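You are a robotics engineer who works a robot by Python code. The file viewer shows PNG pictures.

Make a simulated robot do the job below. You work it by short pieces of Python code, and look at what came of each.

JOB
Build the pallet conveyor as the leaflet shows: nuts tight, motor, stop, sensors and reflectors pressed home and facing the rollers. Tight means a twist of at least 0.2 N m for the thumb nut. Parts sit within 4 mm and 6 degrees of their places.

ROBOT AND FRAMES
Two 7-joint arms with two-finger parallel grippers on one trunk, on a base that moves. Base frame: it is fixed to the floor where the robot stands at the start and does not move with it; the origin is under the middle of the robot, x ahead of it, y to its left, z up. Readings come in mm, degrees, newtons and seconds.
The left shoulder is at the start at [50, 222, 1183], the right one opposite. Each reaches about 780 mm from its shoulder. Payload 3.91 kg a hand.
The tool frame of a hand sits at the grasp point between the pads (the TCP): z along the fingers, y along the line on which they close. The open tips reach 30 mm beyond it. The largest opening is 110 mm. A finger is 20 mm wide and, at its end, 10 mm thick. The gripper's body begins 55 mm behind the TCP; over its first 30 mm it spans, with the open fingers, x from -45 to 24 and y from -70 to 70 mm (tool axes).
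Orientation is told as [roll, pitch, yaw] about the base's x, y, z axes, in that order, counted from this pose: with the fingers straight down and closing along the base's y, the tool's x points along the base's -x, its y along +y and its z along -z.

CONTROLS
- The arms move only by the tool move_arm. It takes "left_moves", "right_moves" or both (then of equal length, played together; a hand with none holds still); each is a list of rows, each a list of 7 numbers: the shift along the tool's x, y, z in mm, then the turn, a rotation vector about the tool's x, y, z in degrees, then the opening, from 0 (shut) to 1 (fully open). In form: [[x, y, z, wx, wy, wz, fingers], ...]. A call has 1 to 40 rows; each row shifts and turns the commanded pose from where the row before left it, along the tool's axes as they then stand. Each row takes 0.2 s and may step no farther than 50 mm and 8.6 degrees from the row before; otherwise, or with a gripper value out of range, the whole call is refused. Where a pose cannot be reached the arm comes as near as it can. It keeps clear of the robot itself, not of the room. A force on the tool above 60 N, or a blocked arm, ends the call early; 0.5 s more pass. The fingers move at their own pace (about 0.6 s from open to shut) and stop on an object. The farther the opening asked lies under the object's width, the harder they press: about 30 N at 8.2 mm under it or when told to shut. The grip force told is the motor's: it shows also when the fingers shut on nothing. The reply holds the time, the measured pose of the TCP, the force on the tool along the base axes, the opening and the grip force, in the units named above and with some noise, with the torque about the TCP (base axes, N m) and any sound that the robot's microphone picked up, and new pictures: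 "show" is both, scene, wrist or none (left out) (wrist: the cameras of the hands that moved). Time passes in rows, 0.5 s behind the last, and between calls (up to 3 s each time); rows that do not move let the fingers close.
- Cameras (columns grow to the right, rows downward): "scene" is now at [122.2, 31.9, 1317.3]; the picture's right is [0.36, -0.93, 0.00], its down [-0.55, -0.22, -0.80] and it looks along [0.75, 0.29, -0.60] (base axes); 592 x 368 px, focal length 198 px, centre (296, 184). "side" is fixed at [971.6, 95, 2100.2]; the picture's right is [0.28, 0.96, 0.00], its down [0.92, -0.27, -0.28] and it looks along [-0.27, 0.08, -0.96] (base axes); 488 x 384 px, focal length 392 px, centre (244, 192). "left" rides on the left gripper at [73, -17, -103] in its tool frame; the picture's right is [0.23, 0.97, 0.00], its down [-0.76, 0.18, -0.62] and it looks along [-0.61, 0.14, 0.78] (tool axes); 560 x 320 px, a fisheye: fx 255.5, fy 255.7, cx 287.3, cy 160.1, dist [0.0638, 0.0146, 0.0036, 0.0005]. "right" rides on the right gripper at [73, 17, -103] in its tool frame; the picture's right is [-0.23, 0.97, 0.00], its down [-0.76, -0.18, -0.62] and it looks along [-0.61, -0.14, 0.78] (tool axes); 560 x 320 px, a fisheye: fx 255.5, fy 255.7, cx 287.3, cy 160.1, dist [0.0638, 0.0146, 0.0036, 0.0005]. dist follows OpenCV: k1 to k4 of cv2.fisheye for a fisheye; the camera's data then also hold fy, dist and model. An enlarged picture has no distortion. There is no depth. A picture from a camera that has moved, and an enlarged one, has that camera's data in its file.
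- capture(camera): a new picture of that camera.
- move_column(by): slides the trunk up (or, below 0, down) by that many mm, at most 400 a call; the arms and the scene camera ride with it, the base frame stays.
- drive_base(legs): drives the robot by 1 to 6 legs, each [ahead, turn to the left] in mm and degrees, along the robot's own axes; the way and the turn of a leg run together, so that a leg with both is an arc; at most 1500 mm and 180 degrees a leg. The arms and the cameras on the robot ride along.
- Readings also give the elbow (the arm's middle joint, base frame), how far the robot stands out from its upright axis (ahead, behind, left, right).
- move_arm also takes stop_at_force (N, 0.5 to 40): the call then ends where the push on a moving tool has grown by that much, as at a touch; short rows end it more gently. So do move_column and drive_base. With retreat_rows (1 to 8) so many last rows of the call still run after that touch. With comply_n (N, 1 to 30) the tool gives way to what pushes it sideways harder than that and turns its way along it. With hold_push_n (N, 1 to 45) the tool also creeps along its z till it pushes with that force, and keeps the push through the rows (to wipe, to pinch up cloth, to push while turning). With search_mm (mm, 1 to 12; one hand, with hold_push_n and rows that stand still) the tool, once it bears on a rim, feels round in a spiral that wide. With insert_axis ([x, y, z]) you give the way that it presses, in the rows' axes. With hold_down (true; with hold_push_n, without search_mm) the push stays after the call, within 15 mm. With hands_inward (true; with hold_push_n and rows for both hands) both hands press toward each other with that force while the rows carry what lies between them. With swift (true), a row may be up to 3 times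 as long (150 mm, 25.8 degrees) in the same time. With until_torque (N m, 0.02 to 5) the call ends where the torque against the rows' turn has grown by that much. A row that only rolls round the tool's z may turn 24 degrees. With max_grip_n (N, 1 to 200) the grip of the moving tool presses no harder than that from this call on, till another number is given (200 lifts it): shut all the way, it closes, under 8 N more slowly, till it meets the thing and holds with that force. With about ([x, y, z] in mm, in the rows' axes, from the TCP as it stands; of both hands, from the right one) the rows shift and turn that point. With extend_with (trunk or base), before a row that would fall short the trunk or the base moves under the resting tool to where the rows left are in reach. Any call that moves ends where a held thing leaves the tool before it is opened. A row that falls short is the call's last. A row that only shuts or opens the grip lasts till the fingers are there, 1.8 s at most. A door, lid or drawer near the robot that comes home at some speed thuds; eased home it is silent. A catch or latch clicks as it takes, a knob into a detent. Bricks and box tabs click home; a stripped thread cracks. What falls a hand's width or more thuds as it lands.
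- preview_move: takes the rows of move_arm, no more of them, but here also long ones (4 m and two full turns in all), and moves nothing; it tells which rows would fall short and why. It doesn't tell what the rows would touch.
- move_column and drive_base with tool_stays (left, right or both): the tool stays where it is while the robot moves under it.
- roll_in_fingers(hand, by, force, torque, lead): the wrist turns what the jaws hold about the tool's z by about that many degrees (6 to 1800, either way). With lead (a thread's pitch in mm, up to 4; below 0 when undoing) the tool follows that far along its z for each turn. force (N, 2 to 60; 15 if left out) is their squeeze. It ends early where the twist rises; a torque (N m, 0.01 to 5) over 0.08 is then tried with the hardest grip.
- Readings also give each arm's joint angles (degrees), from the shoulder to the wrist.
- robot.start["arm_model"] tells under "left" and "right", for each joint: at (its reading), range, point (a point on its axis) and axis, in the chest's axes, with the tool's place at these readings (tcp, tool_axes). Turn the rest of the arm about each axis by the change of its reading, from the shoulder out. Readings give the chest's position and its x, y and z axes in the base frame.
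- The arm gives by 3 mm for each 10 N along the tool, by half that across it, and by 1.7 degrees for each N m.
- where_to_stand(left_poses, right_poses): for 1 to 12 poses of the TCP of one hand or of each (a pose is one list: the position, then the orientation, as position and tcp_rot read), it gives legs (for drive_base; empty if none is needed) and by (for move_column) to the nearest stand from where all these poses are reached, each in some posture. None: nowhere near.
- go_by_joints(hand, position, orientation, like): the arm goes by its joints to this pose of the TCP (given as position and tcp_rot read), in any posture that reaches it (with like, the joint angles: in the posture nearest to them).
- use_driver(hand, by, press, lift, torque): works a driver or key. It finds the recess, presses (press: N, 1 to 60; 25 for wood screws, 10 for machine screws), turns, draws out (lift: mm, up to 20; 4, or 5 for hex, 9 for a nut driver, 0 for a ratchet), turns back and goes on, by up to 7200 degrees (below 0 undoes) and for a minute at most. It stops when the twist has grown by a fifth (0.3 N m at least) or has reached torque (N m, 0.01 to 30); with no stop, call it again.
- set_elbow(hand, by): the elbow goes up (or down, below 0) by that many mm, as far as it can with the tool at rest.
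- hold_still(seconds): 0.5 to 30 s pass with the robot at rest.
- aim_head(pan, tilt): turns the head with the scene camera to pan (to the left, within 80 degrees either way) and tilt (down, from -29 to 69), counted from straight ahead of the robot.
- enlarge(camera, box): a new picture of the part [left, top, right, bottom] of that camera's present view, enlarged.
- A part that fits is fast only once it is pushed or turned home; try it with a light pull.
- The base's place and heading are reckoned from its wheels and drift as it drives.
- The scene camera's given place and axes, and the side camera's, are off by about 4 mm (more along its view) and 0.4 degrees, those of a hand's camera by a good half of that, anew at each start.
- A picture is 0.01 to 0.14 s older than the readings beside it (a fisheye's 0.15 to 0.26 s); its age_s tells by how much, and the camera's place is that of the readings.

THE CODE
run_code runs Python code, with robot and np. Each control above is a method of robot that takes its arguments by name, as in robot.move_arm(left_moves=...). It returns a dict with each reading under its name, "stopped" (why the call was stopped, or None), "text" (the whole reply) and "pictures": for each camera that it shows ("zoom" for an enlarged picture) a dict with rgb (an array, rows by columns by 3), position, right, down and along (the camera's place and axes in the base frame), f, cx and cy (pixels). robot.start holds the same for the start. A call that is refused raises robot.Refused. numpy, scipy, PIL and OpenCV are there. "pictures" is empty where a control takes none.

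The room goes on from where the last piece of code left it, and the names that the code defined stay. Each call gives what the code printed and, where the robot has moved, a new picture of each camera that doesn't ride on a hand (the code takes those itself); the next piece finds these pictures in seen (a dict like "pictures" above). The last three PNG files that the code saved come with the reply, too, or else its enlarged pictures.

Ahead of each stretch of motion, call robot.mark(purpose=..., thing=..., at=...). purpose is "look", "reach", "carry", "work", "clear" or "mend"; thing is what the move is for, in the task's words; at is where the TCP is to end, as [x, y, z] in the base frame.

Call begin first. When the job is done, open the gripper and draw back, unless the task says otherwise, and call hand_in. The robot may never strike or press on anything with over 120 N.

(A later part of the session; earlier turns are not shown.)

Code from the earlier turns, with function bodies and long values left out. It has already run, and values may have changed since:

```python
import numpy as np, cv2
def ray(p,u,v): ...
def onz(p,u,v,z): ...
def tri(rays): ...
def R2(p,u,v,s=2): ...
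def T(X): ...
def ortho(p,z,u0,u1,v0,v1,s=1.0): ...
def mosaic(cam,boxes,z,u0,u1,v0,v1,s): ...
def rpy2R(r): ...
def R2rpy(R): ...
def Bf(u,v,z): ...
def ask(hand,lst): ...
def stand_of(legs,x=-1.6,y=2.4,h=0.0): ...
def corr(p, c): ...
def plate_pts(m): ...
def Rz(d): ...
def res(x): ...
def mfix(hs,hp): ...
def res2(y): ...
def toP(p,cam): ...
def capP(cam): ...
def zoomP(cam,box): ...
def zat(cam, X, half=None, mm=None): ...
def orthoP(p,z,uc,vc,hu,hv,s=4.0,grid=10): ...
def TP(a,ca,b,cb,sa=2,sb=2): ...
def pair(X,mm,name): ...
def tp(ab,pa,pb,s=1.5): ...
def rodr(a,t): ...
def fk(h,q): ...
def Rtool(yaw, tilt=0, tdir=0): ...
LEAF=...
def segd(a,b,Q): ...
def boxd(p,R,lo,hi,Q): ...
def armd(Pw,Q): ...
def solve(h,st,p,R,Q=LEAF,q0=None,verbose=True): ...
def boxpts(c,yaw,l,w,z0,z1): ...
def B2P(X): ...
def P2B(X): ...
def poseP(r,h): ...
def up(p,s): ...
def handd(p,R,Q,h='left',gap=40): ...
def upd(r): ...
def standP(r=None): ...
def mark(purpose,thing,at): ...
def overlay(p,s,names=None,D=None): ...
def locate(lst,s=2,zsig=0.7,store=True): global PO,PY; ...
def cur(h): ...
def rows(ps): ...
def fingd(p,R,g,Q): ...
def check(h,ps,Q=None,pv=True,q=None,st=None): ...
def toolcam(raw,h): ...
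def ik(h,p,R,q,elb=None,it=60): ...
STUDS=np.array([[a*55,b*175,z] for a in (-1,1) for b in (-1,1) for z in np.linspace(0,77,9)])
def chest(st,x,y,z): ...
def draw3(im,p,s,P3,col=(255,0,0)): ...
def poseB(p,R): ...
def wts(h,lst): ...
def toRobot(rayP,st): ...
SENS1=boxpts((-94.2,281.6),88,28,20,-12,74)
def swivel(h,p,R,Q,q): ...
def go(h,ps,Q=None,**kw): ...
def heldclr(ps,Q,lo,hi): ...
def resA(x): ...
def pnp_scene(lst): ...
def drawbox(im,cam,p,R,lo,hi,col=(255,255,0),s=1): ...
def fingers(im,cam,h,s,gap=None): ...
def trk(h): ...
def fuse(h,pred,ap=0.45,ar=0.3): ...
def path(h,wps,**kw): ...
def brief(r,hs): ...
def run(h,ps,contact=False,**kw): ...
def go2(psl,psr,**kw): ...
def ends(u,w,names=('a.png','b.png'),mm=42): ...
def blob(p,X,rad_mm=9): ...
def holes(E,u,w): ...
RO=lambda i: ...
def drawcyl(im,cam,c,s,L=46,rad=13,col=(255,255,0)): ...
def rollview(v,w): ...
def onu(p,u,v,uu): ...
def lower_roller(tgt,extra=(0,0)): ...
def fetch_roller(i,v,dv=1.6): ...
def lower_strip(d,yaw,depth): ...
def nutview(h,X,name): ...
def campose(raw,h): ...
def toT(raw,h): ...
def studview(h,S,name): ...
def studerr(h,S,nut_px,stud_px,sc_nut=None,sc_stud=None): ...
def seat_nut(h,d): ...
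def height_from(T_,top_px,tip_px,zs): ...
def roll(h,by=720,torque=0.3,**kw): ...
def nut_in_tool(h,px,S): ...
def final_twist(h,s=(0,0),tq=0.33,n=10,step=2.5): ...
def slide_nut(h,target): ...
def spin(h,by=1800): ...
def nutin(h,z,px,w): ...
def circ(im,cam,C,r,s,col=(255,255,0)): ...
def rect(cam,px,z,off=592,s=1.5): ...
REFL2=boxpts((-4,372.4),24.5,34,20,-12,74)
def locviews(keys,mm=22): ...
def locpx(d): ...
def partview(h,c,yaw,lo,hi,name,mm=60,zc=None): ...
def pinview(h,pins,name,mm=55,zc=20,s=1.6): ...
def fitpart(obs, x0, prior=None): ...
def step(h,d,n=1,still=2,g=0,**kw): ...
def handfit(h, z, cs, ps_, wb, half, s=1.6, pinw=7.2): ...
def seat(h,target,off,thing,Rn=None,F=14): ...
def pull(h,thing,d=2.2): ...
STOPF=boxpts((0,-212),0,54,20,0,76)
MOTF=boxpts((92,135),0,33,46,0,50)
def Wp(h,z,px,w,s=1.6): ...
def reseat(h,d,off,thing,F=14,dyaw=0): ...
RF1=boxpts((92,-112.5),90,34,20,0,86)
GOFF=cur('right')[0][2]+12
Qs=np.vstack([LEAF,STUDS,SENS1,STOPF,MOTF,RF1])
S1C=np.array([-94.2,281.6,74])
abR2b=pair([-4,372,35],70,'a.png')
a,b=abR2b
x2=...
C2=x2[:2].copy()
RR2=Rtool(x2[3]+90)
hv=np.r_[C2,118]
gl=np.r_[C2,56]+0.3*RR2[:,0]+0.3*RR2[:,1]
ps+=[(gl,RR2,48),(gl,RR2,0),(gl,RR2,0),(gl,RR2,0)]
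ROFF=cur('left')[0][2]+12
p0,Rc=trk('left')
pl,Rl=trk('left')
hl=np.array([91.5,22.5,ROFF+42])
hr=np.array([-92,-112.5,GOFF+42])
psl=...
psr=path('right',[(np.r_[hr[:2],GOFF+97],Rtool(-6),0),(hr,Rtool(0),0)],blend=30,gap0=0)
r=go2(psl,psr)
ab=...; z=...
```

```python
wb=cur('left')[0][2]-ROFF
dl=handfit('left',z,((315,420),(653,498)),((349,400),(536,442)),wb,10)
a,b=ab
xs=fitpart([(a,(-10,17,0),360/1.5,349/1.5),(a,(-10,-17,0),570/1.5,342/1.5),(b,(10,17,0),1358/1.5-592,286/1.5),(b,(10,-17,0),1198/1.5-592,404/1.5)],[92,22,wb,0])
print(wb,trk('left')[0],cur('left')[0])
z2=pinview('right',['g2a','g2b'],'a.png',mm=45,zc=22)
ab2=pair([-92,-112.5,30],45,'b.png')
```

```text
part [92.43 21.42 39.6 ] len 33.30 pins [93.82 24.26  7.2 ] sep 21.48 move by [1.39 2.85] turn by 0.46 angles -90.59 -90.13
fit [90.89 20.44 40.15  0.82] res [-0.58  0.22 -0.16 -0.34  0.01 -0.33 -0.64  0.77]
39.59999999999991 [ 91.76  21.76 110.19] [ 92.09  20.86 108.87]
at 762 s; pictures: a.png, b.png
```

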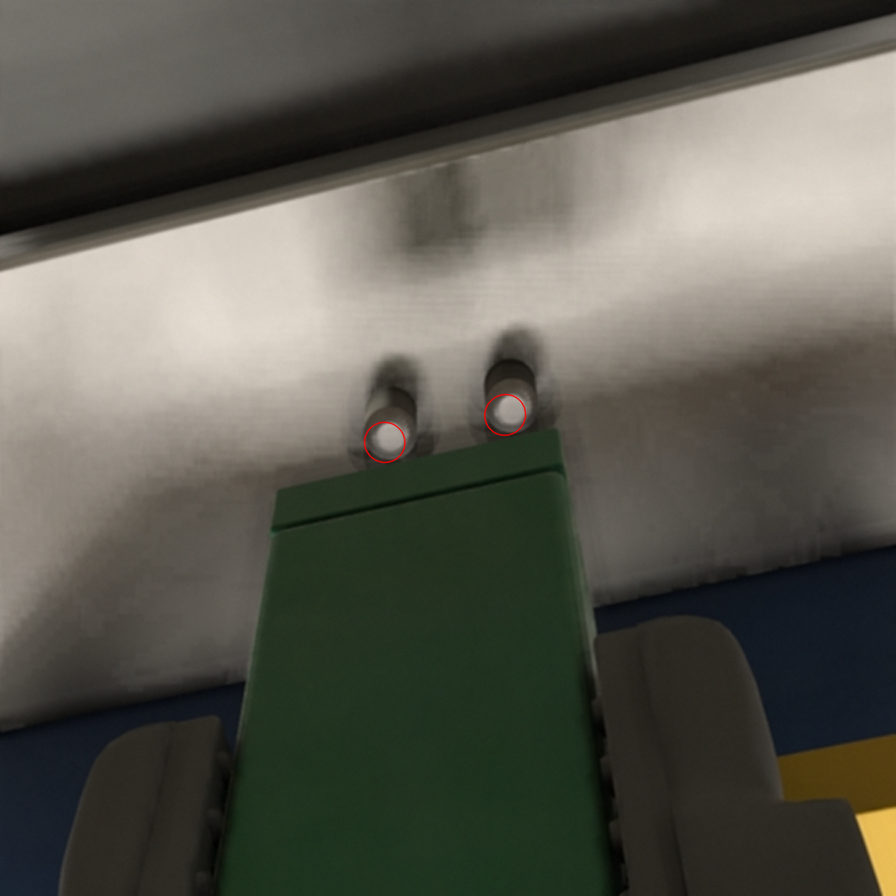

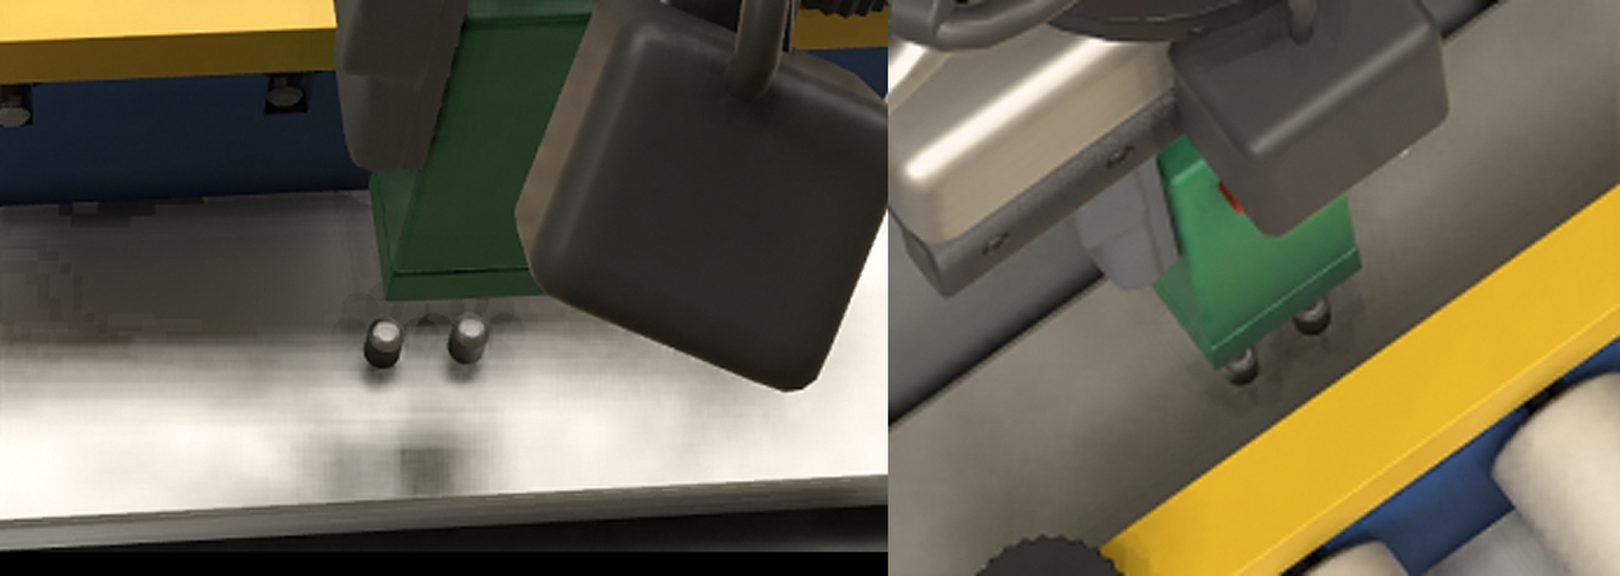

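```python
wb2=cur('right')[0][2]-GOFF
dr=handfit('right',z2,((277,490),(558,428)),((389,436),(510,410)),wb2,10)
a,b=ab2
xs=fitpart([(a,(-10,14,0),386/1.5,300/1.5),(b,(10,14,0),1362/1.5-592,267/1.5),(b,(10,-14,0),1217/1.5-592,369/1.5)],[-92,-112,wb2,0])
print(onz(a,385/1.5,331/1.5,7.2),onz(a,471/1.5,328/1.5,7.2))
dr2=(dr+np.array([-92,-112.5])-xs[:2])/2;print(dr2)
gl=np.r_[cur('left')[0][:2]+[1.2,2.5],ROFF+11.5];gr=np.r_[cur('right')[0][:2]+dr2,GOFF+11.5]
Rl=Rz(0.3)@trk('left')[1];Rr=trk('right')[1]
psl=path('left',[(gl+[0,0,14],Rl,0),(gl,Rl,0)],blend=8,gap0=0,vmax=14);psr=path('right',[(gr+[0,0,14],Rr,0),(gr,Rr,0)],blend=8,gap0=0,vmax=14)
mark('carry','reflector',np.r_[gl[:2],ROFF])
go2(psl,psr)
ab=pair([92,22.5,15],38,'a.png');ab2=pair([-92,-112.5,15],38,'b.png')
```

```text
part [ -90.92 -113.43   39.7 ] len 27.75 pins [ -92.37 -111.59    7.2 ] sep 13.88 move by [-1.45  1.84] turn by -0.43 angles 89.59 89.16
fit [ -91.11 -114.41   42.53   -0.01] res [ 0.03  0.01  0.2  -0.11 -0.17  0.1 ]
[ -91.37 -105.24    7.2 ] [ -91.58 -119.37    7.2 ]
[-1.17  1.87]
left at [93.7 22.9 80.8]  err [ 0.5 -0.5  0. ] [ 0.04 -0.14  0.02] F [-0.6  0.4 -0.4] T [ 0.01 -0.   -0.03] gap 33.5 grip 30.6 q [  78.   16.  -84.   79. -102.   90.   61.]
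right at [ -92.  -114.4   89. ]  err [ 1.1 -2.2  0. ] [0.21 0.14 0.14] F [ 0.9 -0.3 -0.6] T [-0.03  0.03 -0.01] gap 27.4 grip 30.6 q [ 72.  36. -86. 130.  75. -94.  95.]
t 762.8 trunk 337.0
at 763 s; pictures: scene, side, a.png, b.png
```

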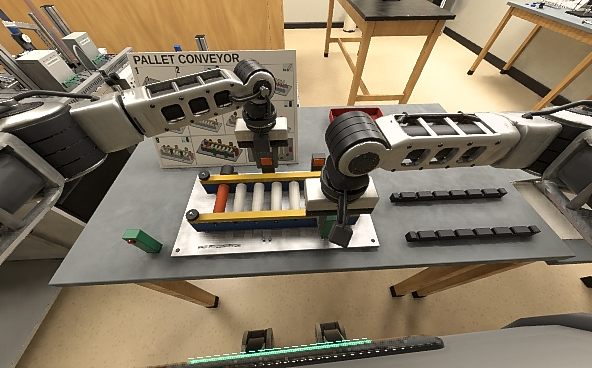

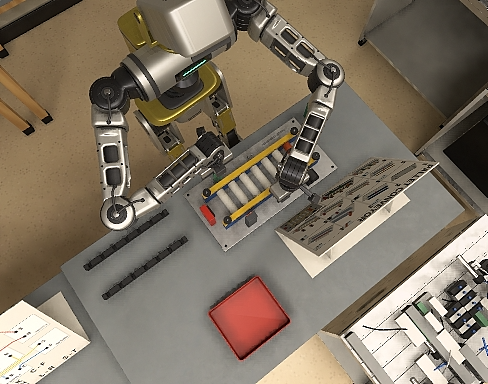

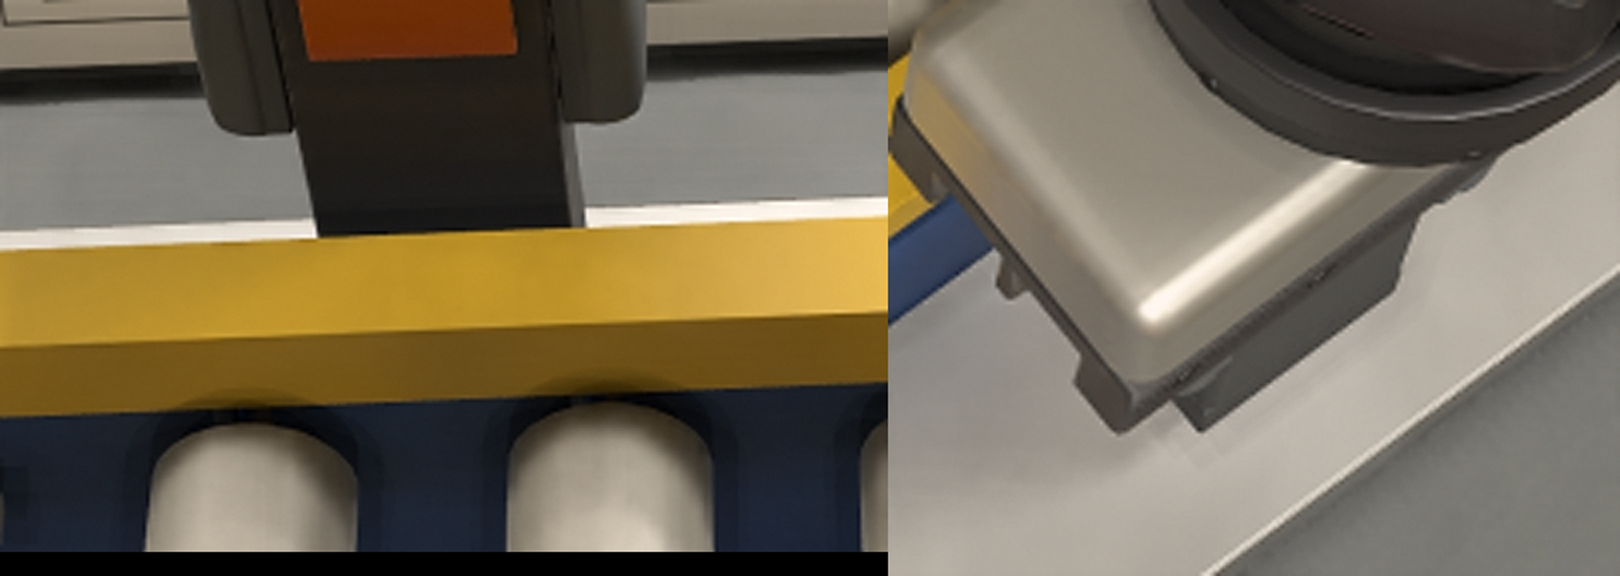

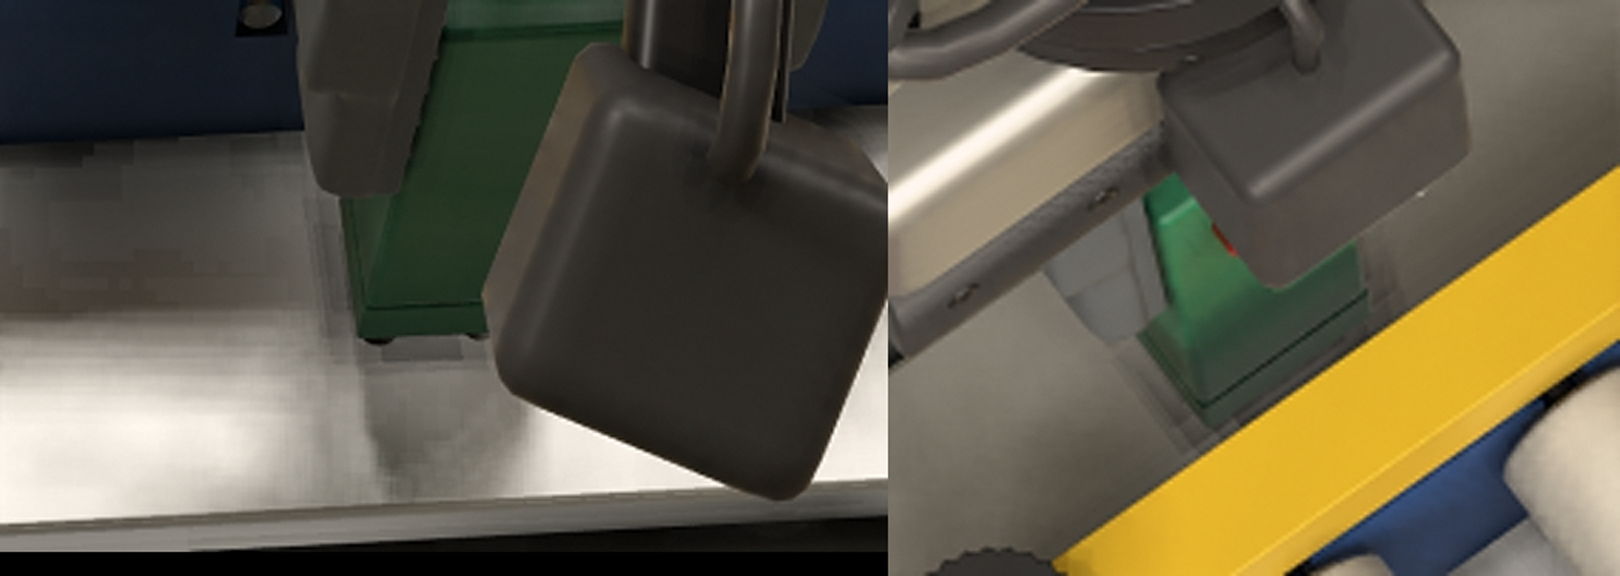

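```python
b=ab[1];c1=onz(b,1397/1.5-592,289/1.5,12);c2=onz(b,1202/1.5-592,434/1.5,12);CR=(c1+c2)/2-[10,0,0];print(c1,c2,CR,'want 91.74, 22.86; edge',onz(b,1400/1.5-592,430/1.5,0))
a,b=ab2
xs=fitpart([(a,(-10,14,0),359/1.5,338/1.5),(b,(10,14,0),1370/1.5-592,320/1.5),(b,(10,-14,0),1213/1.5-592,430/1.5)],[-92,-112,12,0])
print(trk('left')[0],cur('left')[0],trk('right')[0],cur('right')[0])
z=pinview('left',['r1a','r1b'],'a.png',mm=45,zc=15)
```

```text
[102.89  38.65  12.  ] [102.97   4.82  12.  ] [92.93 21.73 12.  ] want 91.74, 22.86; edge [116.89  29.65   0.  ]
fit [ -89.28 -114.55   14.08    0.18] res [-0.04  0.01  0.54 -0.46 -0.58  0.49]
[93.49 23.14 80.77] [93.74 22.86 80.77] [ -92.66 -113.23   88.97] [ -92.04 -114.43   88.97]
at 763 s; pictures: a.png
```

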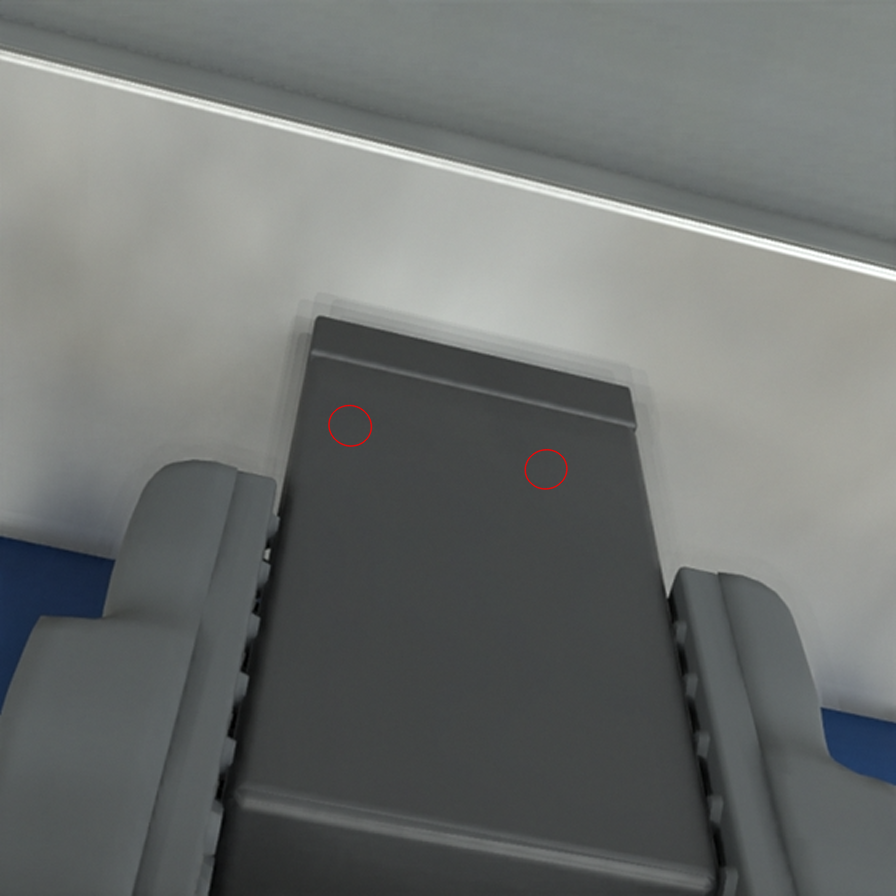

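```python
wb=cur('left')[0][2]-ROFF
c1,c2,e=Wp('left',z,(318,315),wb),Wp('left',z,(630,387),wb),Wp('left',z,(448,162),0);print(c1,c2,e,e[0]-(c1[0]+c2[0])/2,(c1+c2)/2)
```

```text
[104.18  39.9   11.5 ] [104.16   6.67  11.5 ] [118.69  29.66   0.  ] 14.519421620516724 [104.17  23.29  11.5 ]
at 763 s; pictures: none, as the robot has not moved
```

```python
def seat2(h,d,off,thing,F=14,dyaw=0):
    p0,Rc=trk(h);t=p0[:2]+d;Rn=Rz(dyaw)@Rc;D=p0[2]-off
    ps=[(p0,Rc,0)]+[(np.r_[t,off+x],Rn,0) for x in np.arange(D-1,-6.6,-1.6)]
    mark('work',thing,np.r_[t,off])
    r=run(h,ps,stop_at_force=F,contact=True);print('bottom',cur(h)[0][2]-off);return r
r=seat2('left',np.array([-1.2,0.95]),ROFF,'reflector')
z=pinview('left',['r1a','r1b'],'a.png',mm=45,zc=15)
```

```text
left at [92.2 23.  70.5]  err [-0.1 -1.1  6.7] [0.03 0.1  0.01] F [ 0.   0.9 -0.4] T [-0.   -0.01 -0.03] gap 33.5 grip 29.5 q [  77.   16.  -85.   79. -103.   89.   60.]
t 765.8 trunk 337.0 heard: snap stopped in row 11 (left hand): the force on the tool changed by as much as was asked; the commanded pose now lies on the row's line, as far along as the tool got
bottom 1.1999999999999318
at 766 s; pictures: scene, side, a.png
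```

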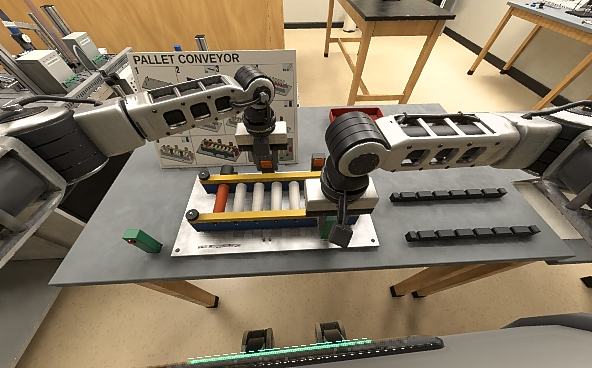

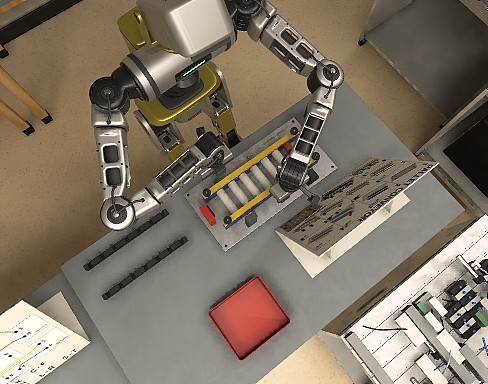

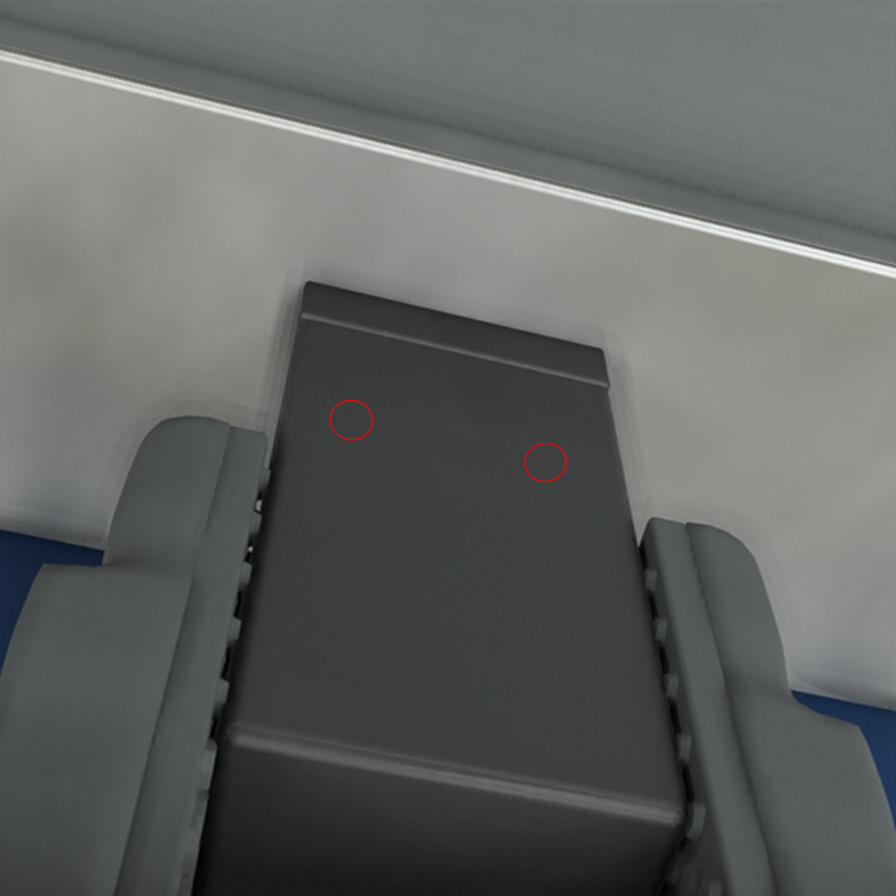

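```python
r=pull('left','reflector',2.5)
z3=pinview('right',['g2a','g2b'],'a.png',mm=45,zc=15)
ab2=pair([-92,-112.5,12],24,'b.png')
```

```text
left at [92.2 23.  70.5]  err [ 0.   0.  -2.5] [0.02 0.07 0.01] F [ 2.9 -0.7 -4. ] T [-0.05  0.    0.05] gap 33.5 grip 30.5 q [  77.   16.  -85.   79. -103.   89.   61.]
t 766.1 trunk 337.0
rise 0.0
at 766 s; pictures: scene, side, a.png, b.png
```

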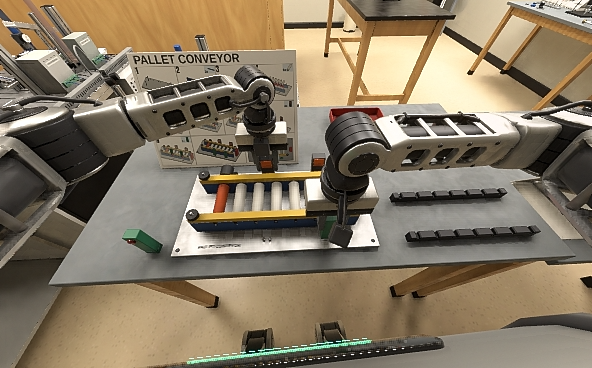

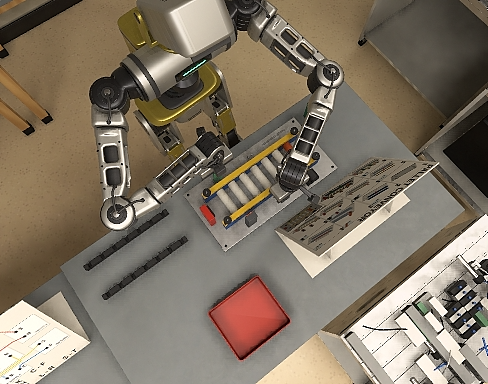

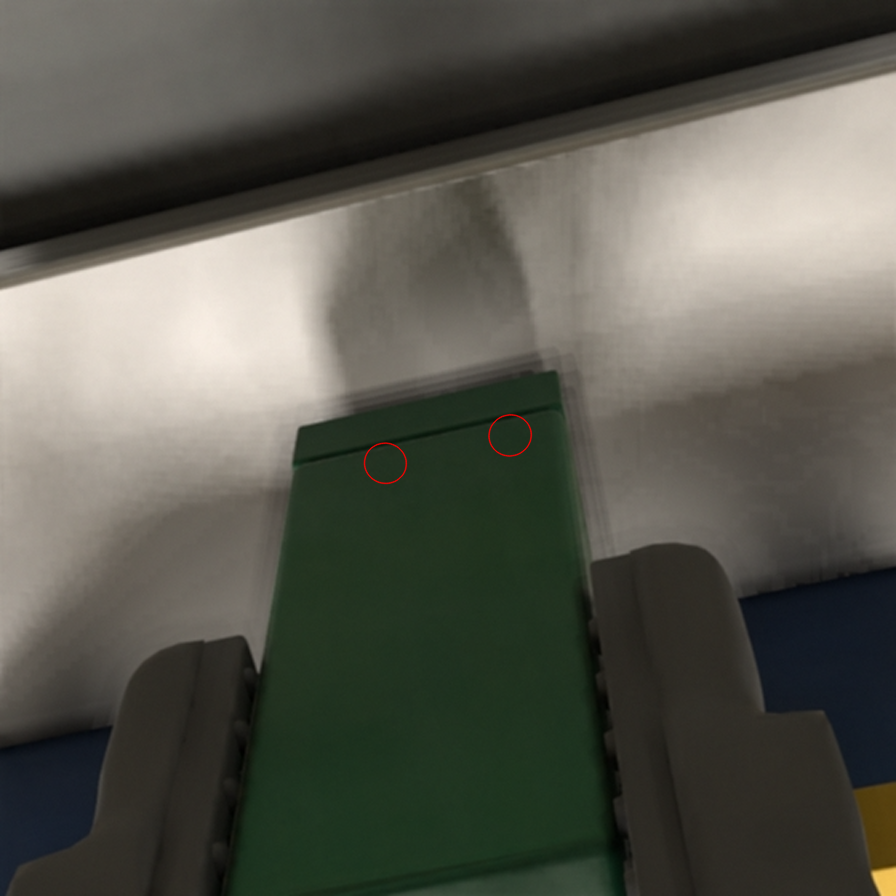

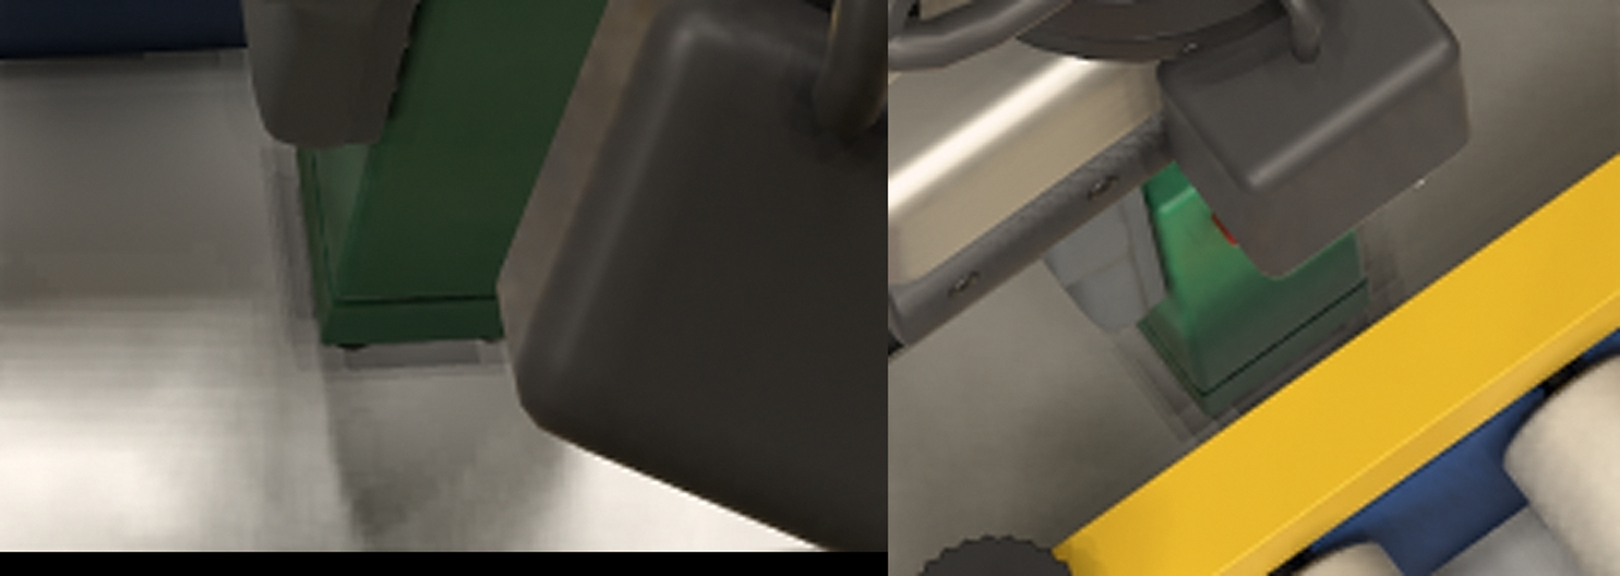

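```python
wb=cur('right')[0][2]-GOFF;print(cur('right')[0],trk('right')[0],wb)
c1,c2,e=Wp('right',z3,(299,427),wb),Wp('right',z3,(556,370),wb),Wp('right',z3,(448,181),0);print(c1,c2,e,(c1[0]+c2[0])/2-e[0],(c1+c2)/2+[10,0,0])
# same quantities in the earlier picture (hand pose then)
def Wq(h,z,px,w,m,Rm,s=1.6):
    T_=toT(z['raw'],h);o,d=ray(T_,px[0]/s,px[1]/s);o=m+Rm@o;d=Rm@d;return o+d*(w-o[2])/d[2]
m0=np.array([-92,-114.1,117.2]);Rm=cur('right')[1]
e0=Wq('right',z2,(448,164),0,m0,Rm);p0_=(Wq('right',z2,(389,436),7.2,m0,Rm)+Wq('right',z2,(510,410),7.2,m0,Rm))/2;print(e0,p0_,'wanted back face from edge',p0_[0]-10-e0[0])
a,b=ab2
xs=fitpart([(a,(-10,14,0),323/1.5,346/1.5),(b,(10,14,0),1369/1.5-592,308/1.5),(b,(10,-14,0),1212/1.5-592,417/1.5)],[-92,-112,12,0])
for w in (11.5,13): print(onz(a,323/1.5,346/1.5,w)+[10,-14,0])
```

```text
[ -91.59 -114.41   89.17] [ -92.66 -113.23   88.97] 11.700000000000045
[-100.54 -127.46   11.7 ] [-100.37  -99.84   11.7 ] [-117.96 -107.26    0.  ] 17.51132244693848 [ -90.45 -113.65   11.7 ]
[-117.   -106.14    0.  ] [ -92.36 -111.58    7.2 ] wanted back face from edge 14.642806031920685
fit [ -89.55 -114.46   13.65   -0.25] res [-0.    0.02  0.62 -0.45 -0.61  0.47]
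[ -88.61 -114.75   11.5 ]
[ -89.21 -114.52   13.  ]
at 766 s; pictures: none, as the robot has not moved
```

```python
r=seat2('right',np.array([-2.2,2.05]),GOFF-1.5,'sensor')
z3=pinview('right',['g2a','g2b'],'a.png',mm=45,zc=15)
ab2=pair([-92,-112.5,12],24,'b.png')
```

```text
right at [ -94.3 -112.3   77.6]  err [ 0.6 -1.2  7.2] [0.05 0.1  0.1 ] F [-0.8 -1.1  0.8] T [-0.06 -0.01  0.01] gap 27.4 grip 29.6 q [ 71.  36. -87. 130.  73. -94.  96.]
t 769.2 trunk 339.0 heard: snap stopped in row 12 (right hand): the force on the tool changed by as much as was asked; the commanded pose now lies on the row's line, as far along as the tool got
bottom 1.6000000000000227
at 769 s; pictures: scene, side, a.png, b.png
```

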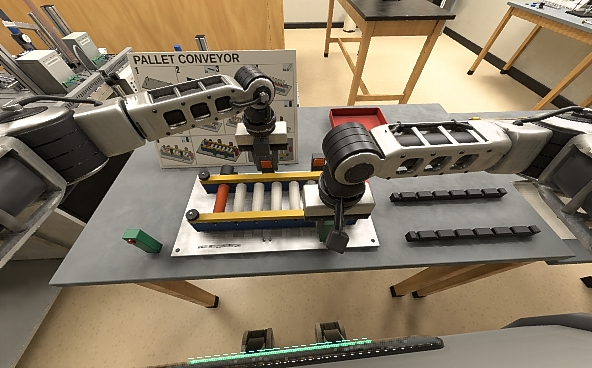

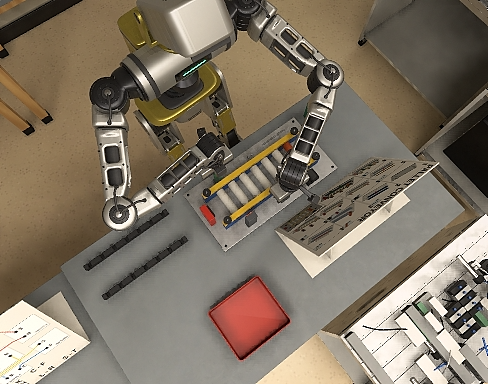

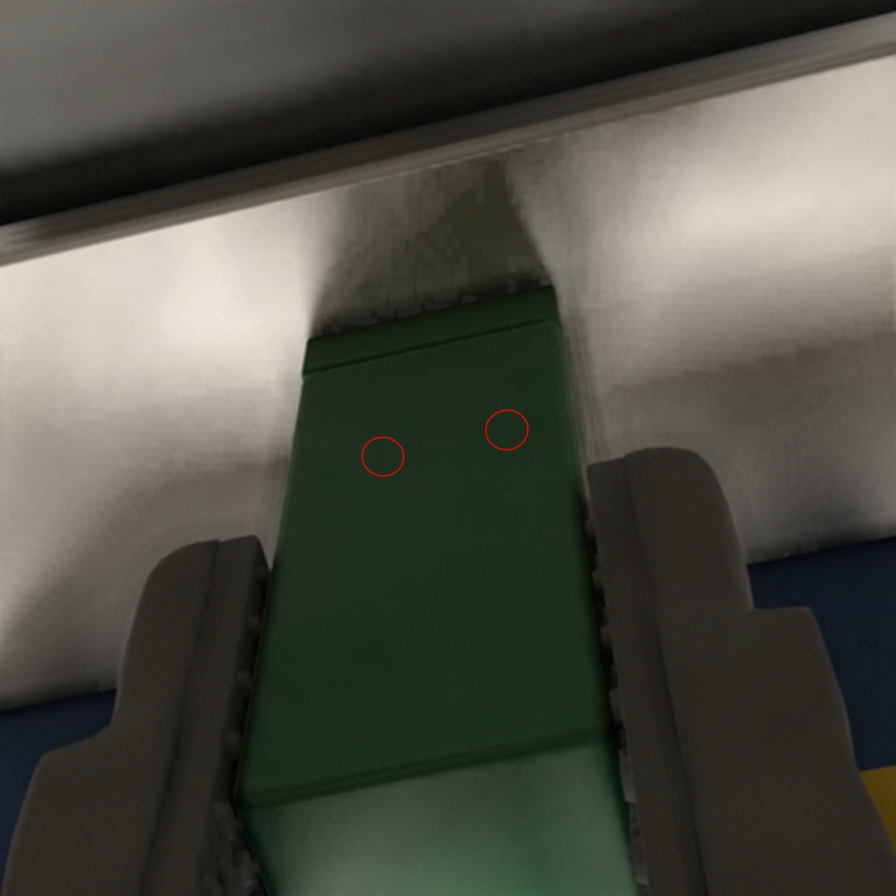

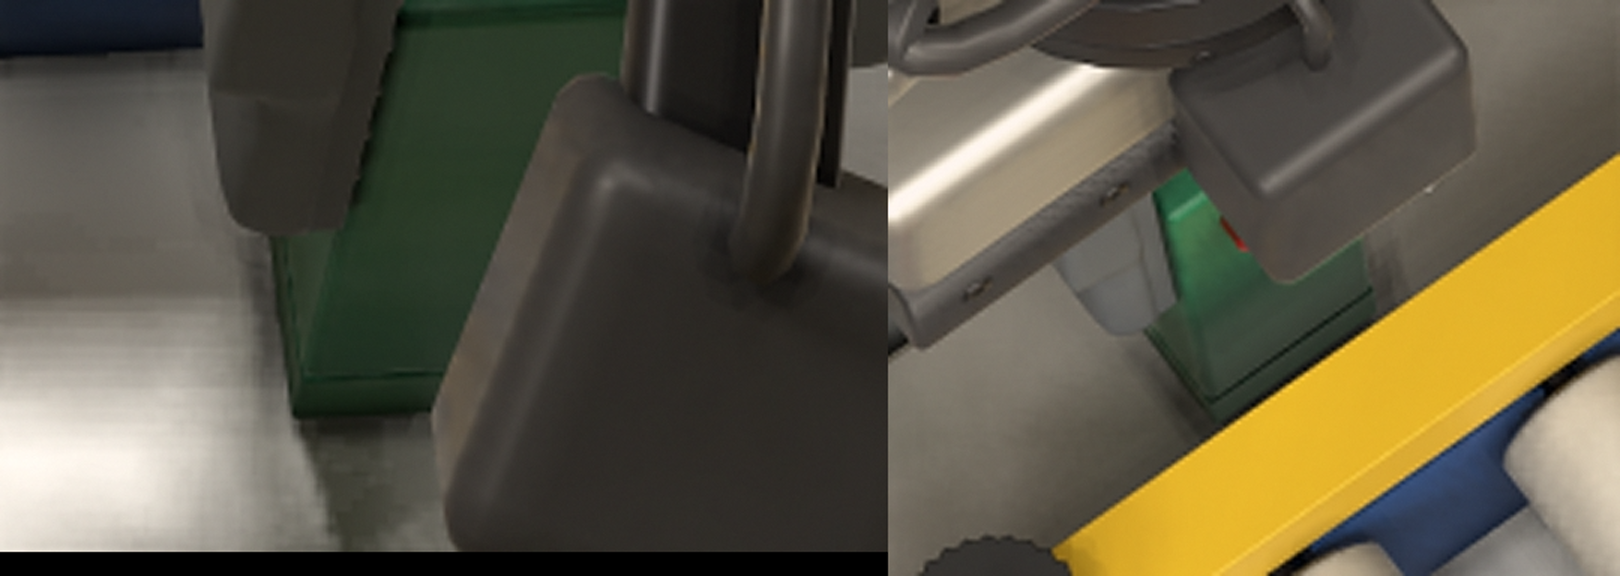

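```python
r=pull('right','sensor',2.5)
RF2=boxpts((92,22.5),90,34,20,0,86);SF2=boxpts((-92,-112.5),90,28,20,0,86)
Qs=np.vstack([LEAF,STUDS,SENS1,STOPF,MOTF,RF1,RF2,SF2])
pl,Rl=trk('left');pr,Rr=trk('right');RS1=Rtool(177.2);hv=np.r_[S1C[:2],122]
psl=path('left',[(np.r_[pl[:2],150],Rl,50),(hv+[15,-20,22],RS1,50),(hv,RS1,50)],blend=28,gap0=50,vmax=42);psl=[(pl,Rl,0),(pl,Rl,50)]+psl[1:]
psr=path('right',[(np.r_[pr[:2],160],Rr,44),(np.array([-70,-370,200]),Rtool(0),80)],blend=30,gap0=44,vmax=42);psr=[(pr,Rr,0),(pr,Rr,44)]+psr[1:]
check('left',psl,Qs,pv=False);check('right',psr,Qs,pv=False)
print([(p.round(0).tolist()) for p,R,g in psl][:7],[(p.round(0).tolist()) for p,R,g in psr][:7])
```

```text
right at [ -94.3 -112.3   77.6]  err [ 0.   0.  -2.5] [0.03 0.07 0.07] F [-1.9  0.9 -8.7] T [-0.04 -0.06  0.02] gap 27.4 grip 30.5 q [ 71.  36. -87. 130.  73. -94.  96.]
t 769.5 trunk 339.0
rise 0.0
left 13 rows; ik err 0.0; clr arm 129@0 hand 42@0 fing 7@1 q end [ 73.  82. -78. 133. -95.  88.  46.] elbow [-300.  484.  325.] q7 rng 46.0 65.0
right 12 rows; ik err 0.0; clr arm 135@0 hand 49@0 fing 8@0 q end [ 79.  88. -67. 129.  97. -99.  43.] elbow [-290. -550.  341.] q7 rng 43.0 97.0
[[92.0, 23.0, 73.0], [92.0, 23.0, 73.0], [92.0, 23.0, 87.0], [92.0, 23.0, 114.0], [83.0, 36.0, 148.0], [59.0, 70.0, 149.0], [35.0, 103.0, 148.0]] [[-94.0, -112.0, 80.0], [-94.0, -112.0, 80.0], [-94.0, -112.0, 93.0], [-94.0, -112.0, 119.0], [-93.0, -122.0, 156.0], [-90.0, -158.0, 167.0], [-86.0, -197.0, 173.0]]
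at 770 s; pictures: scene, side
```

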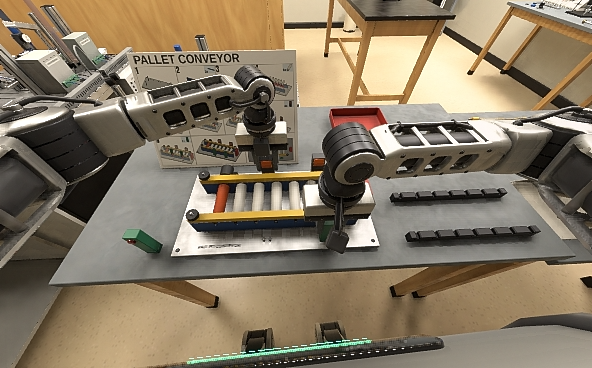

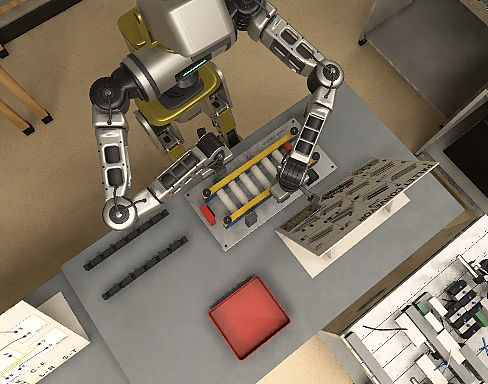

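```python
mark('reach','sensor',hv)
go2(psl,psr)
z=partview('left',np.r_[S1C[:2],-12],87.2,(-14,-10,0),(14,10,86),'a.png',mm=60,zc=65)
abA=pair([92,22.5,55],55,'b.png');abB=pair([92,-112.5,55],55,'c.png')
```

```text
left at [-91.8 282.4 117.9]  err [ 2.4  0.8 -4.1] [-0.1  -0.1   0.09] F [-0.1  1.1 -0.6] T [ 0.    0.01 -0.02] gap 50.6 grip 0.2 q [ 71.  82. -77. 132. -96.  88.  46.]
right at [ -68.6 -368.5  198.7]  err [ 1.4  1.5 -1.3] [ 0.2   0.3  -0.11] F [-1.  -0.5  1.3] T [-0.03  0.01 -0.01] gap 80.3 grip 0.2 q [ 76.  88. -65. 128.  97. -99.  43.]
t 773.2 trunk 339.0
at 773 s; pictures: scene, side, a.png, b.png, c.png
```

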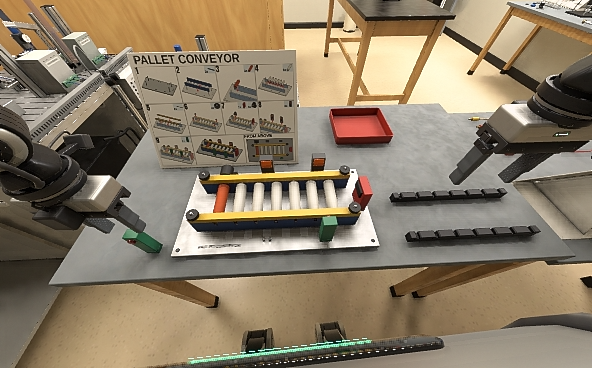

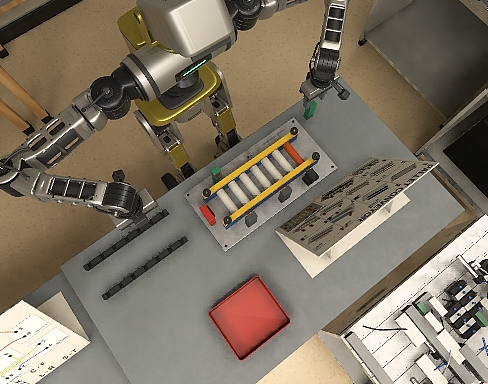

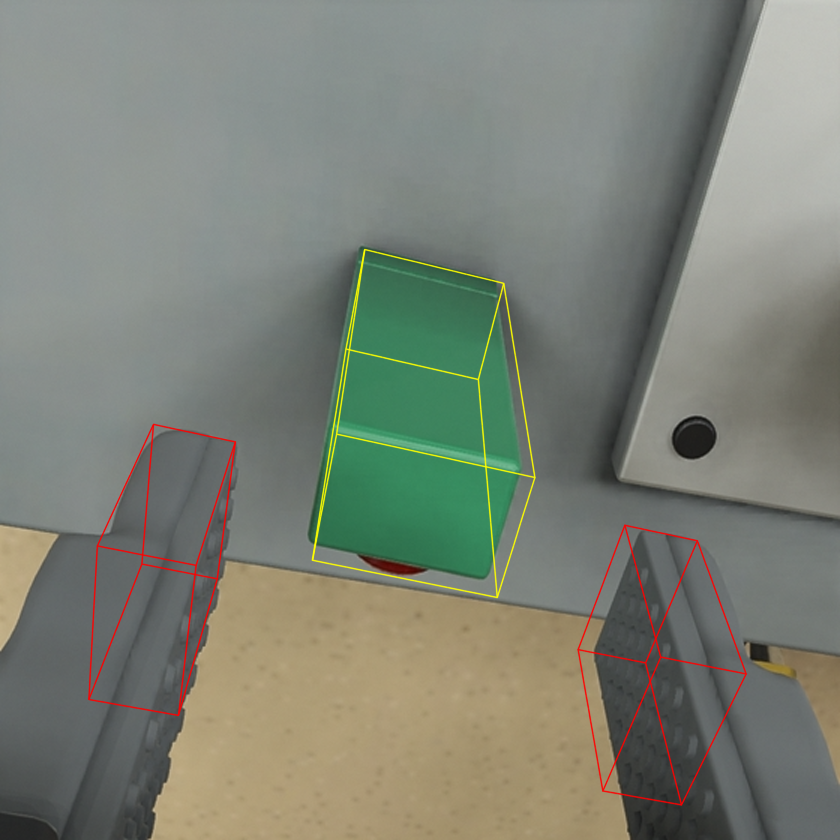

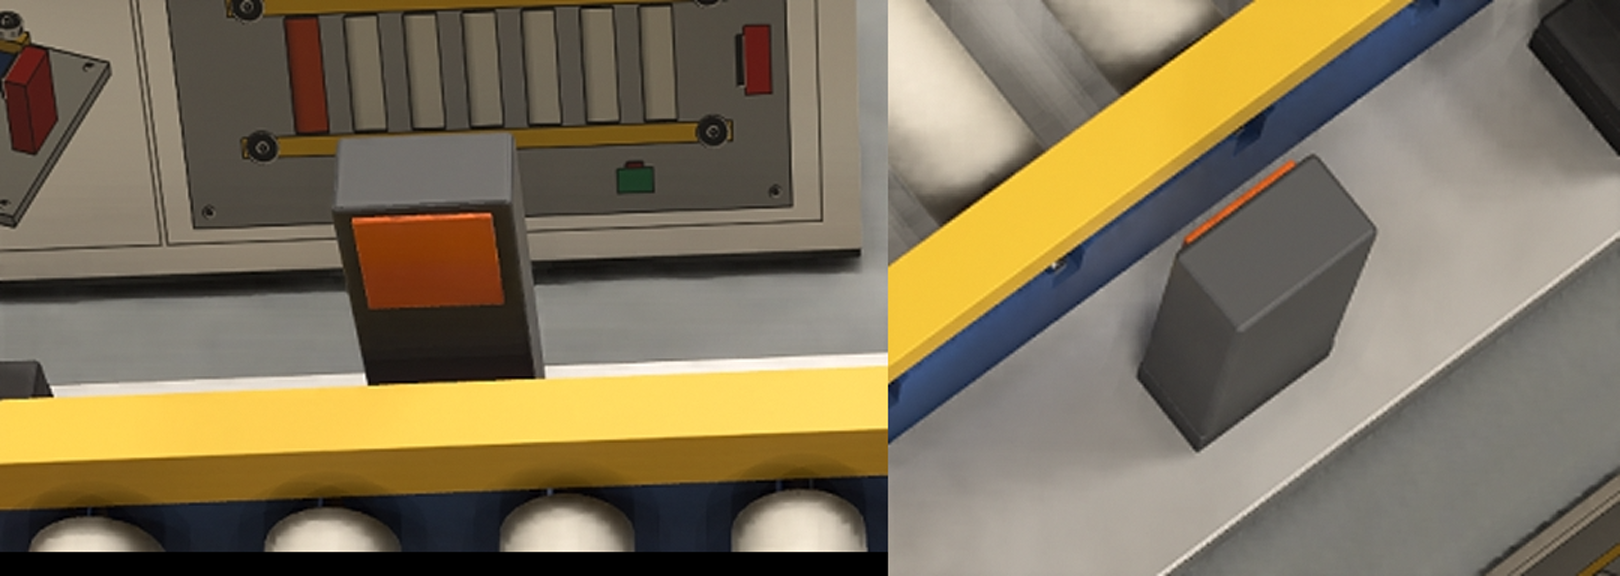

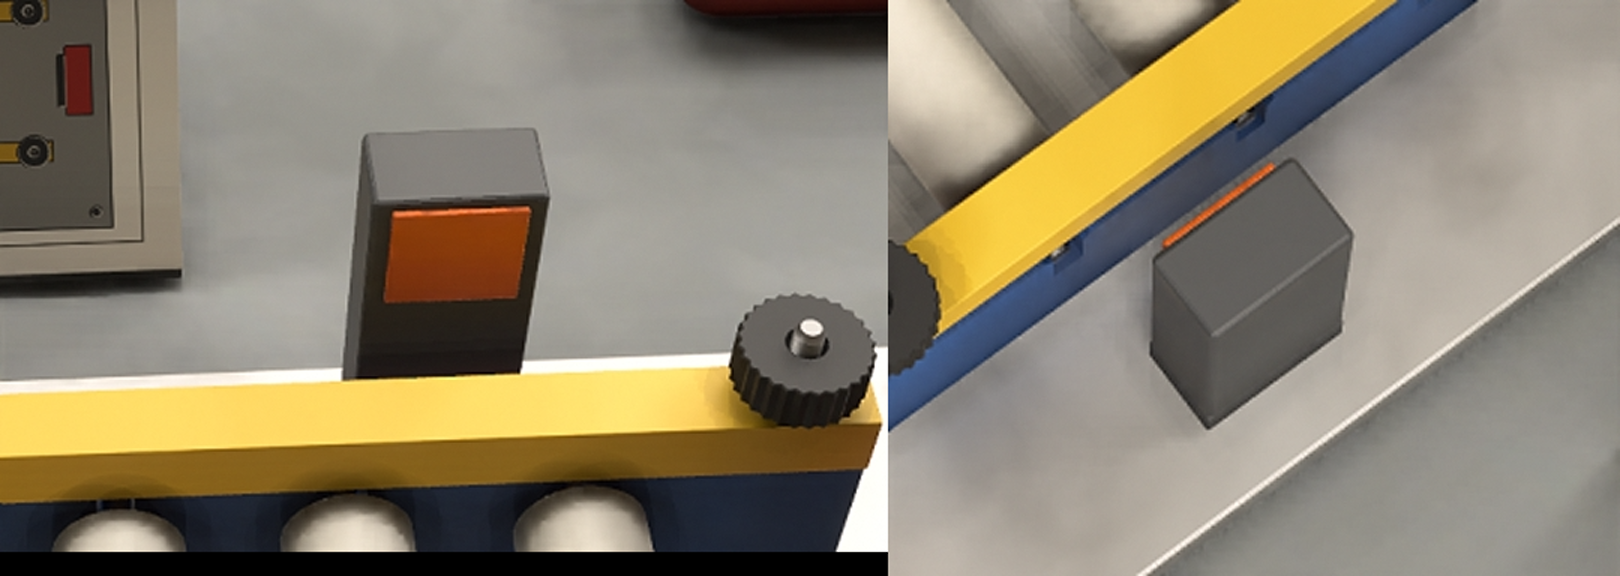

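```python
print(tp(abA,(521,204),(1181,252)),tp(abA,(333,211),(1313,154)),tp(abB,(549,196),(1155,259)),tp(abB,(374,203),(1295,157)))
P4=np.array([Wp('left',z,px,72,s=1.5) for px in ((337,425),(521,466),(488,578),(308,539))]);print(P4,P4.mean(0))
Pb=np.array([Wp('left',z,px,-14,s=1.5) for px in ((360,246),(501,281))]);print(Pb,Pb.mean(0)-10*RS1[:,0])
gl=np.r_[(P4.mean(0)[:2]+(Pb.mean(0)-10*RS1[:,0])[:2])/2,58]
print(gl,trk('left')[0])
ps=path('left',[(gl+[0,0,35],RS1,48),(gl,RS1,42)],blend=15,gap0=50,vmax=22);ps+=[(gl,RS1,42),(gl,RS1,0),(gl,RS1,0),(gl,RS1,0)]
mark('reach','sensor',gl)
go('left',ps)
GOFF=cur('left')[0][2]+12
z=partview('left',np.r_[S1C[:2],-12],87.2,(-14,-10,0),(14,10,86),'a.png',mm=55,zc=50)
```

```text
(array([82.47,  5.62, 85.73]), 1.7) (array([82.33, 39.05, 85.3 ]), 0.2) (array([  82.62, -128.55,   85.76]), 0.3) (array([ 82.68, -95.48,  85.55]), 0.4)
[[ -82.65  296.38   72.  ]
 [ -84.08  270.2    72.  ]
 [-102.58  271.04   72.  ]
 [-100.8   298.36   72.  ]] [-92.53 284.    72.  ]
[[-82.82 297.31 -14.  ]
 [-84.4  268.71 -14.  ]] [-93.6 283.5 -14. ]
[-93.06 283.75  58.  ] [-93.12 281.97 120.14]
left at [-93.6 284.6  56.2]  err [-0.5  0.9 -1.8] [0.   0.1  0.19] F [-0.7  0.3  0.3] T [-0.   -0.01  0.01] gap 27.3 grip 30.0 q [  63.   80.  -82.  129. -105.   79.   46.]
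t 775.6 trunk 339.0
at 776 s; pictures: scene, side, a.png
```

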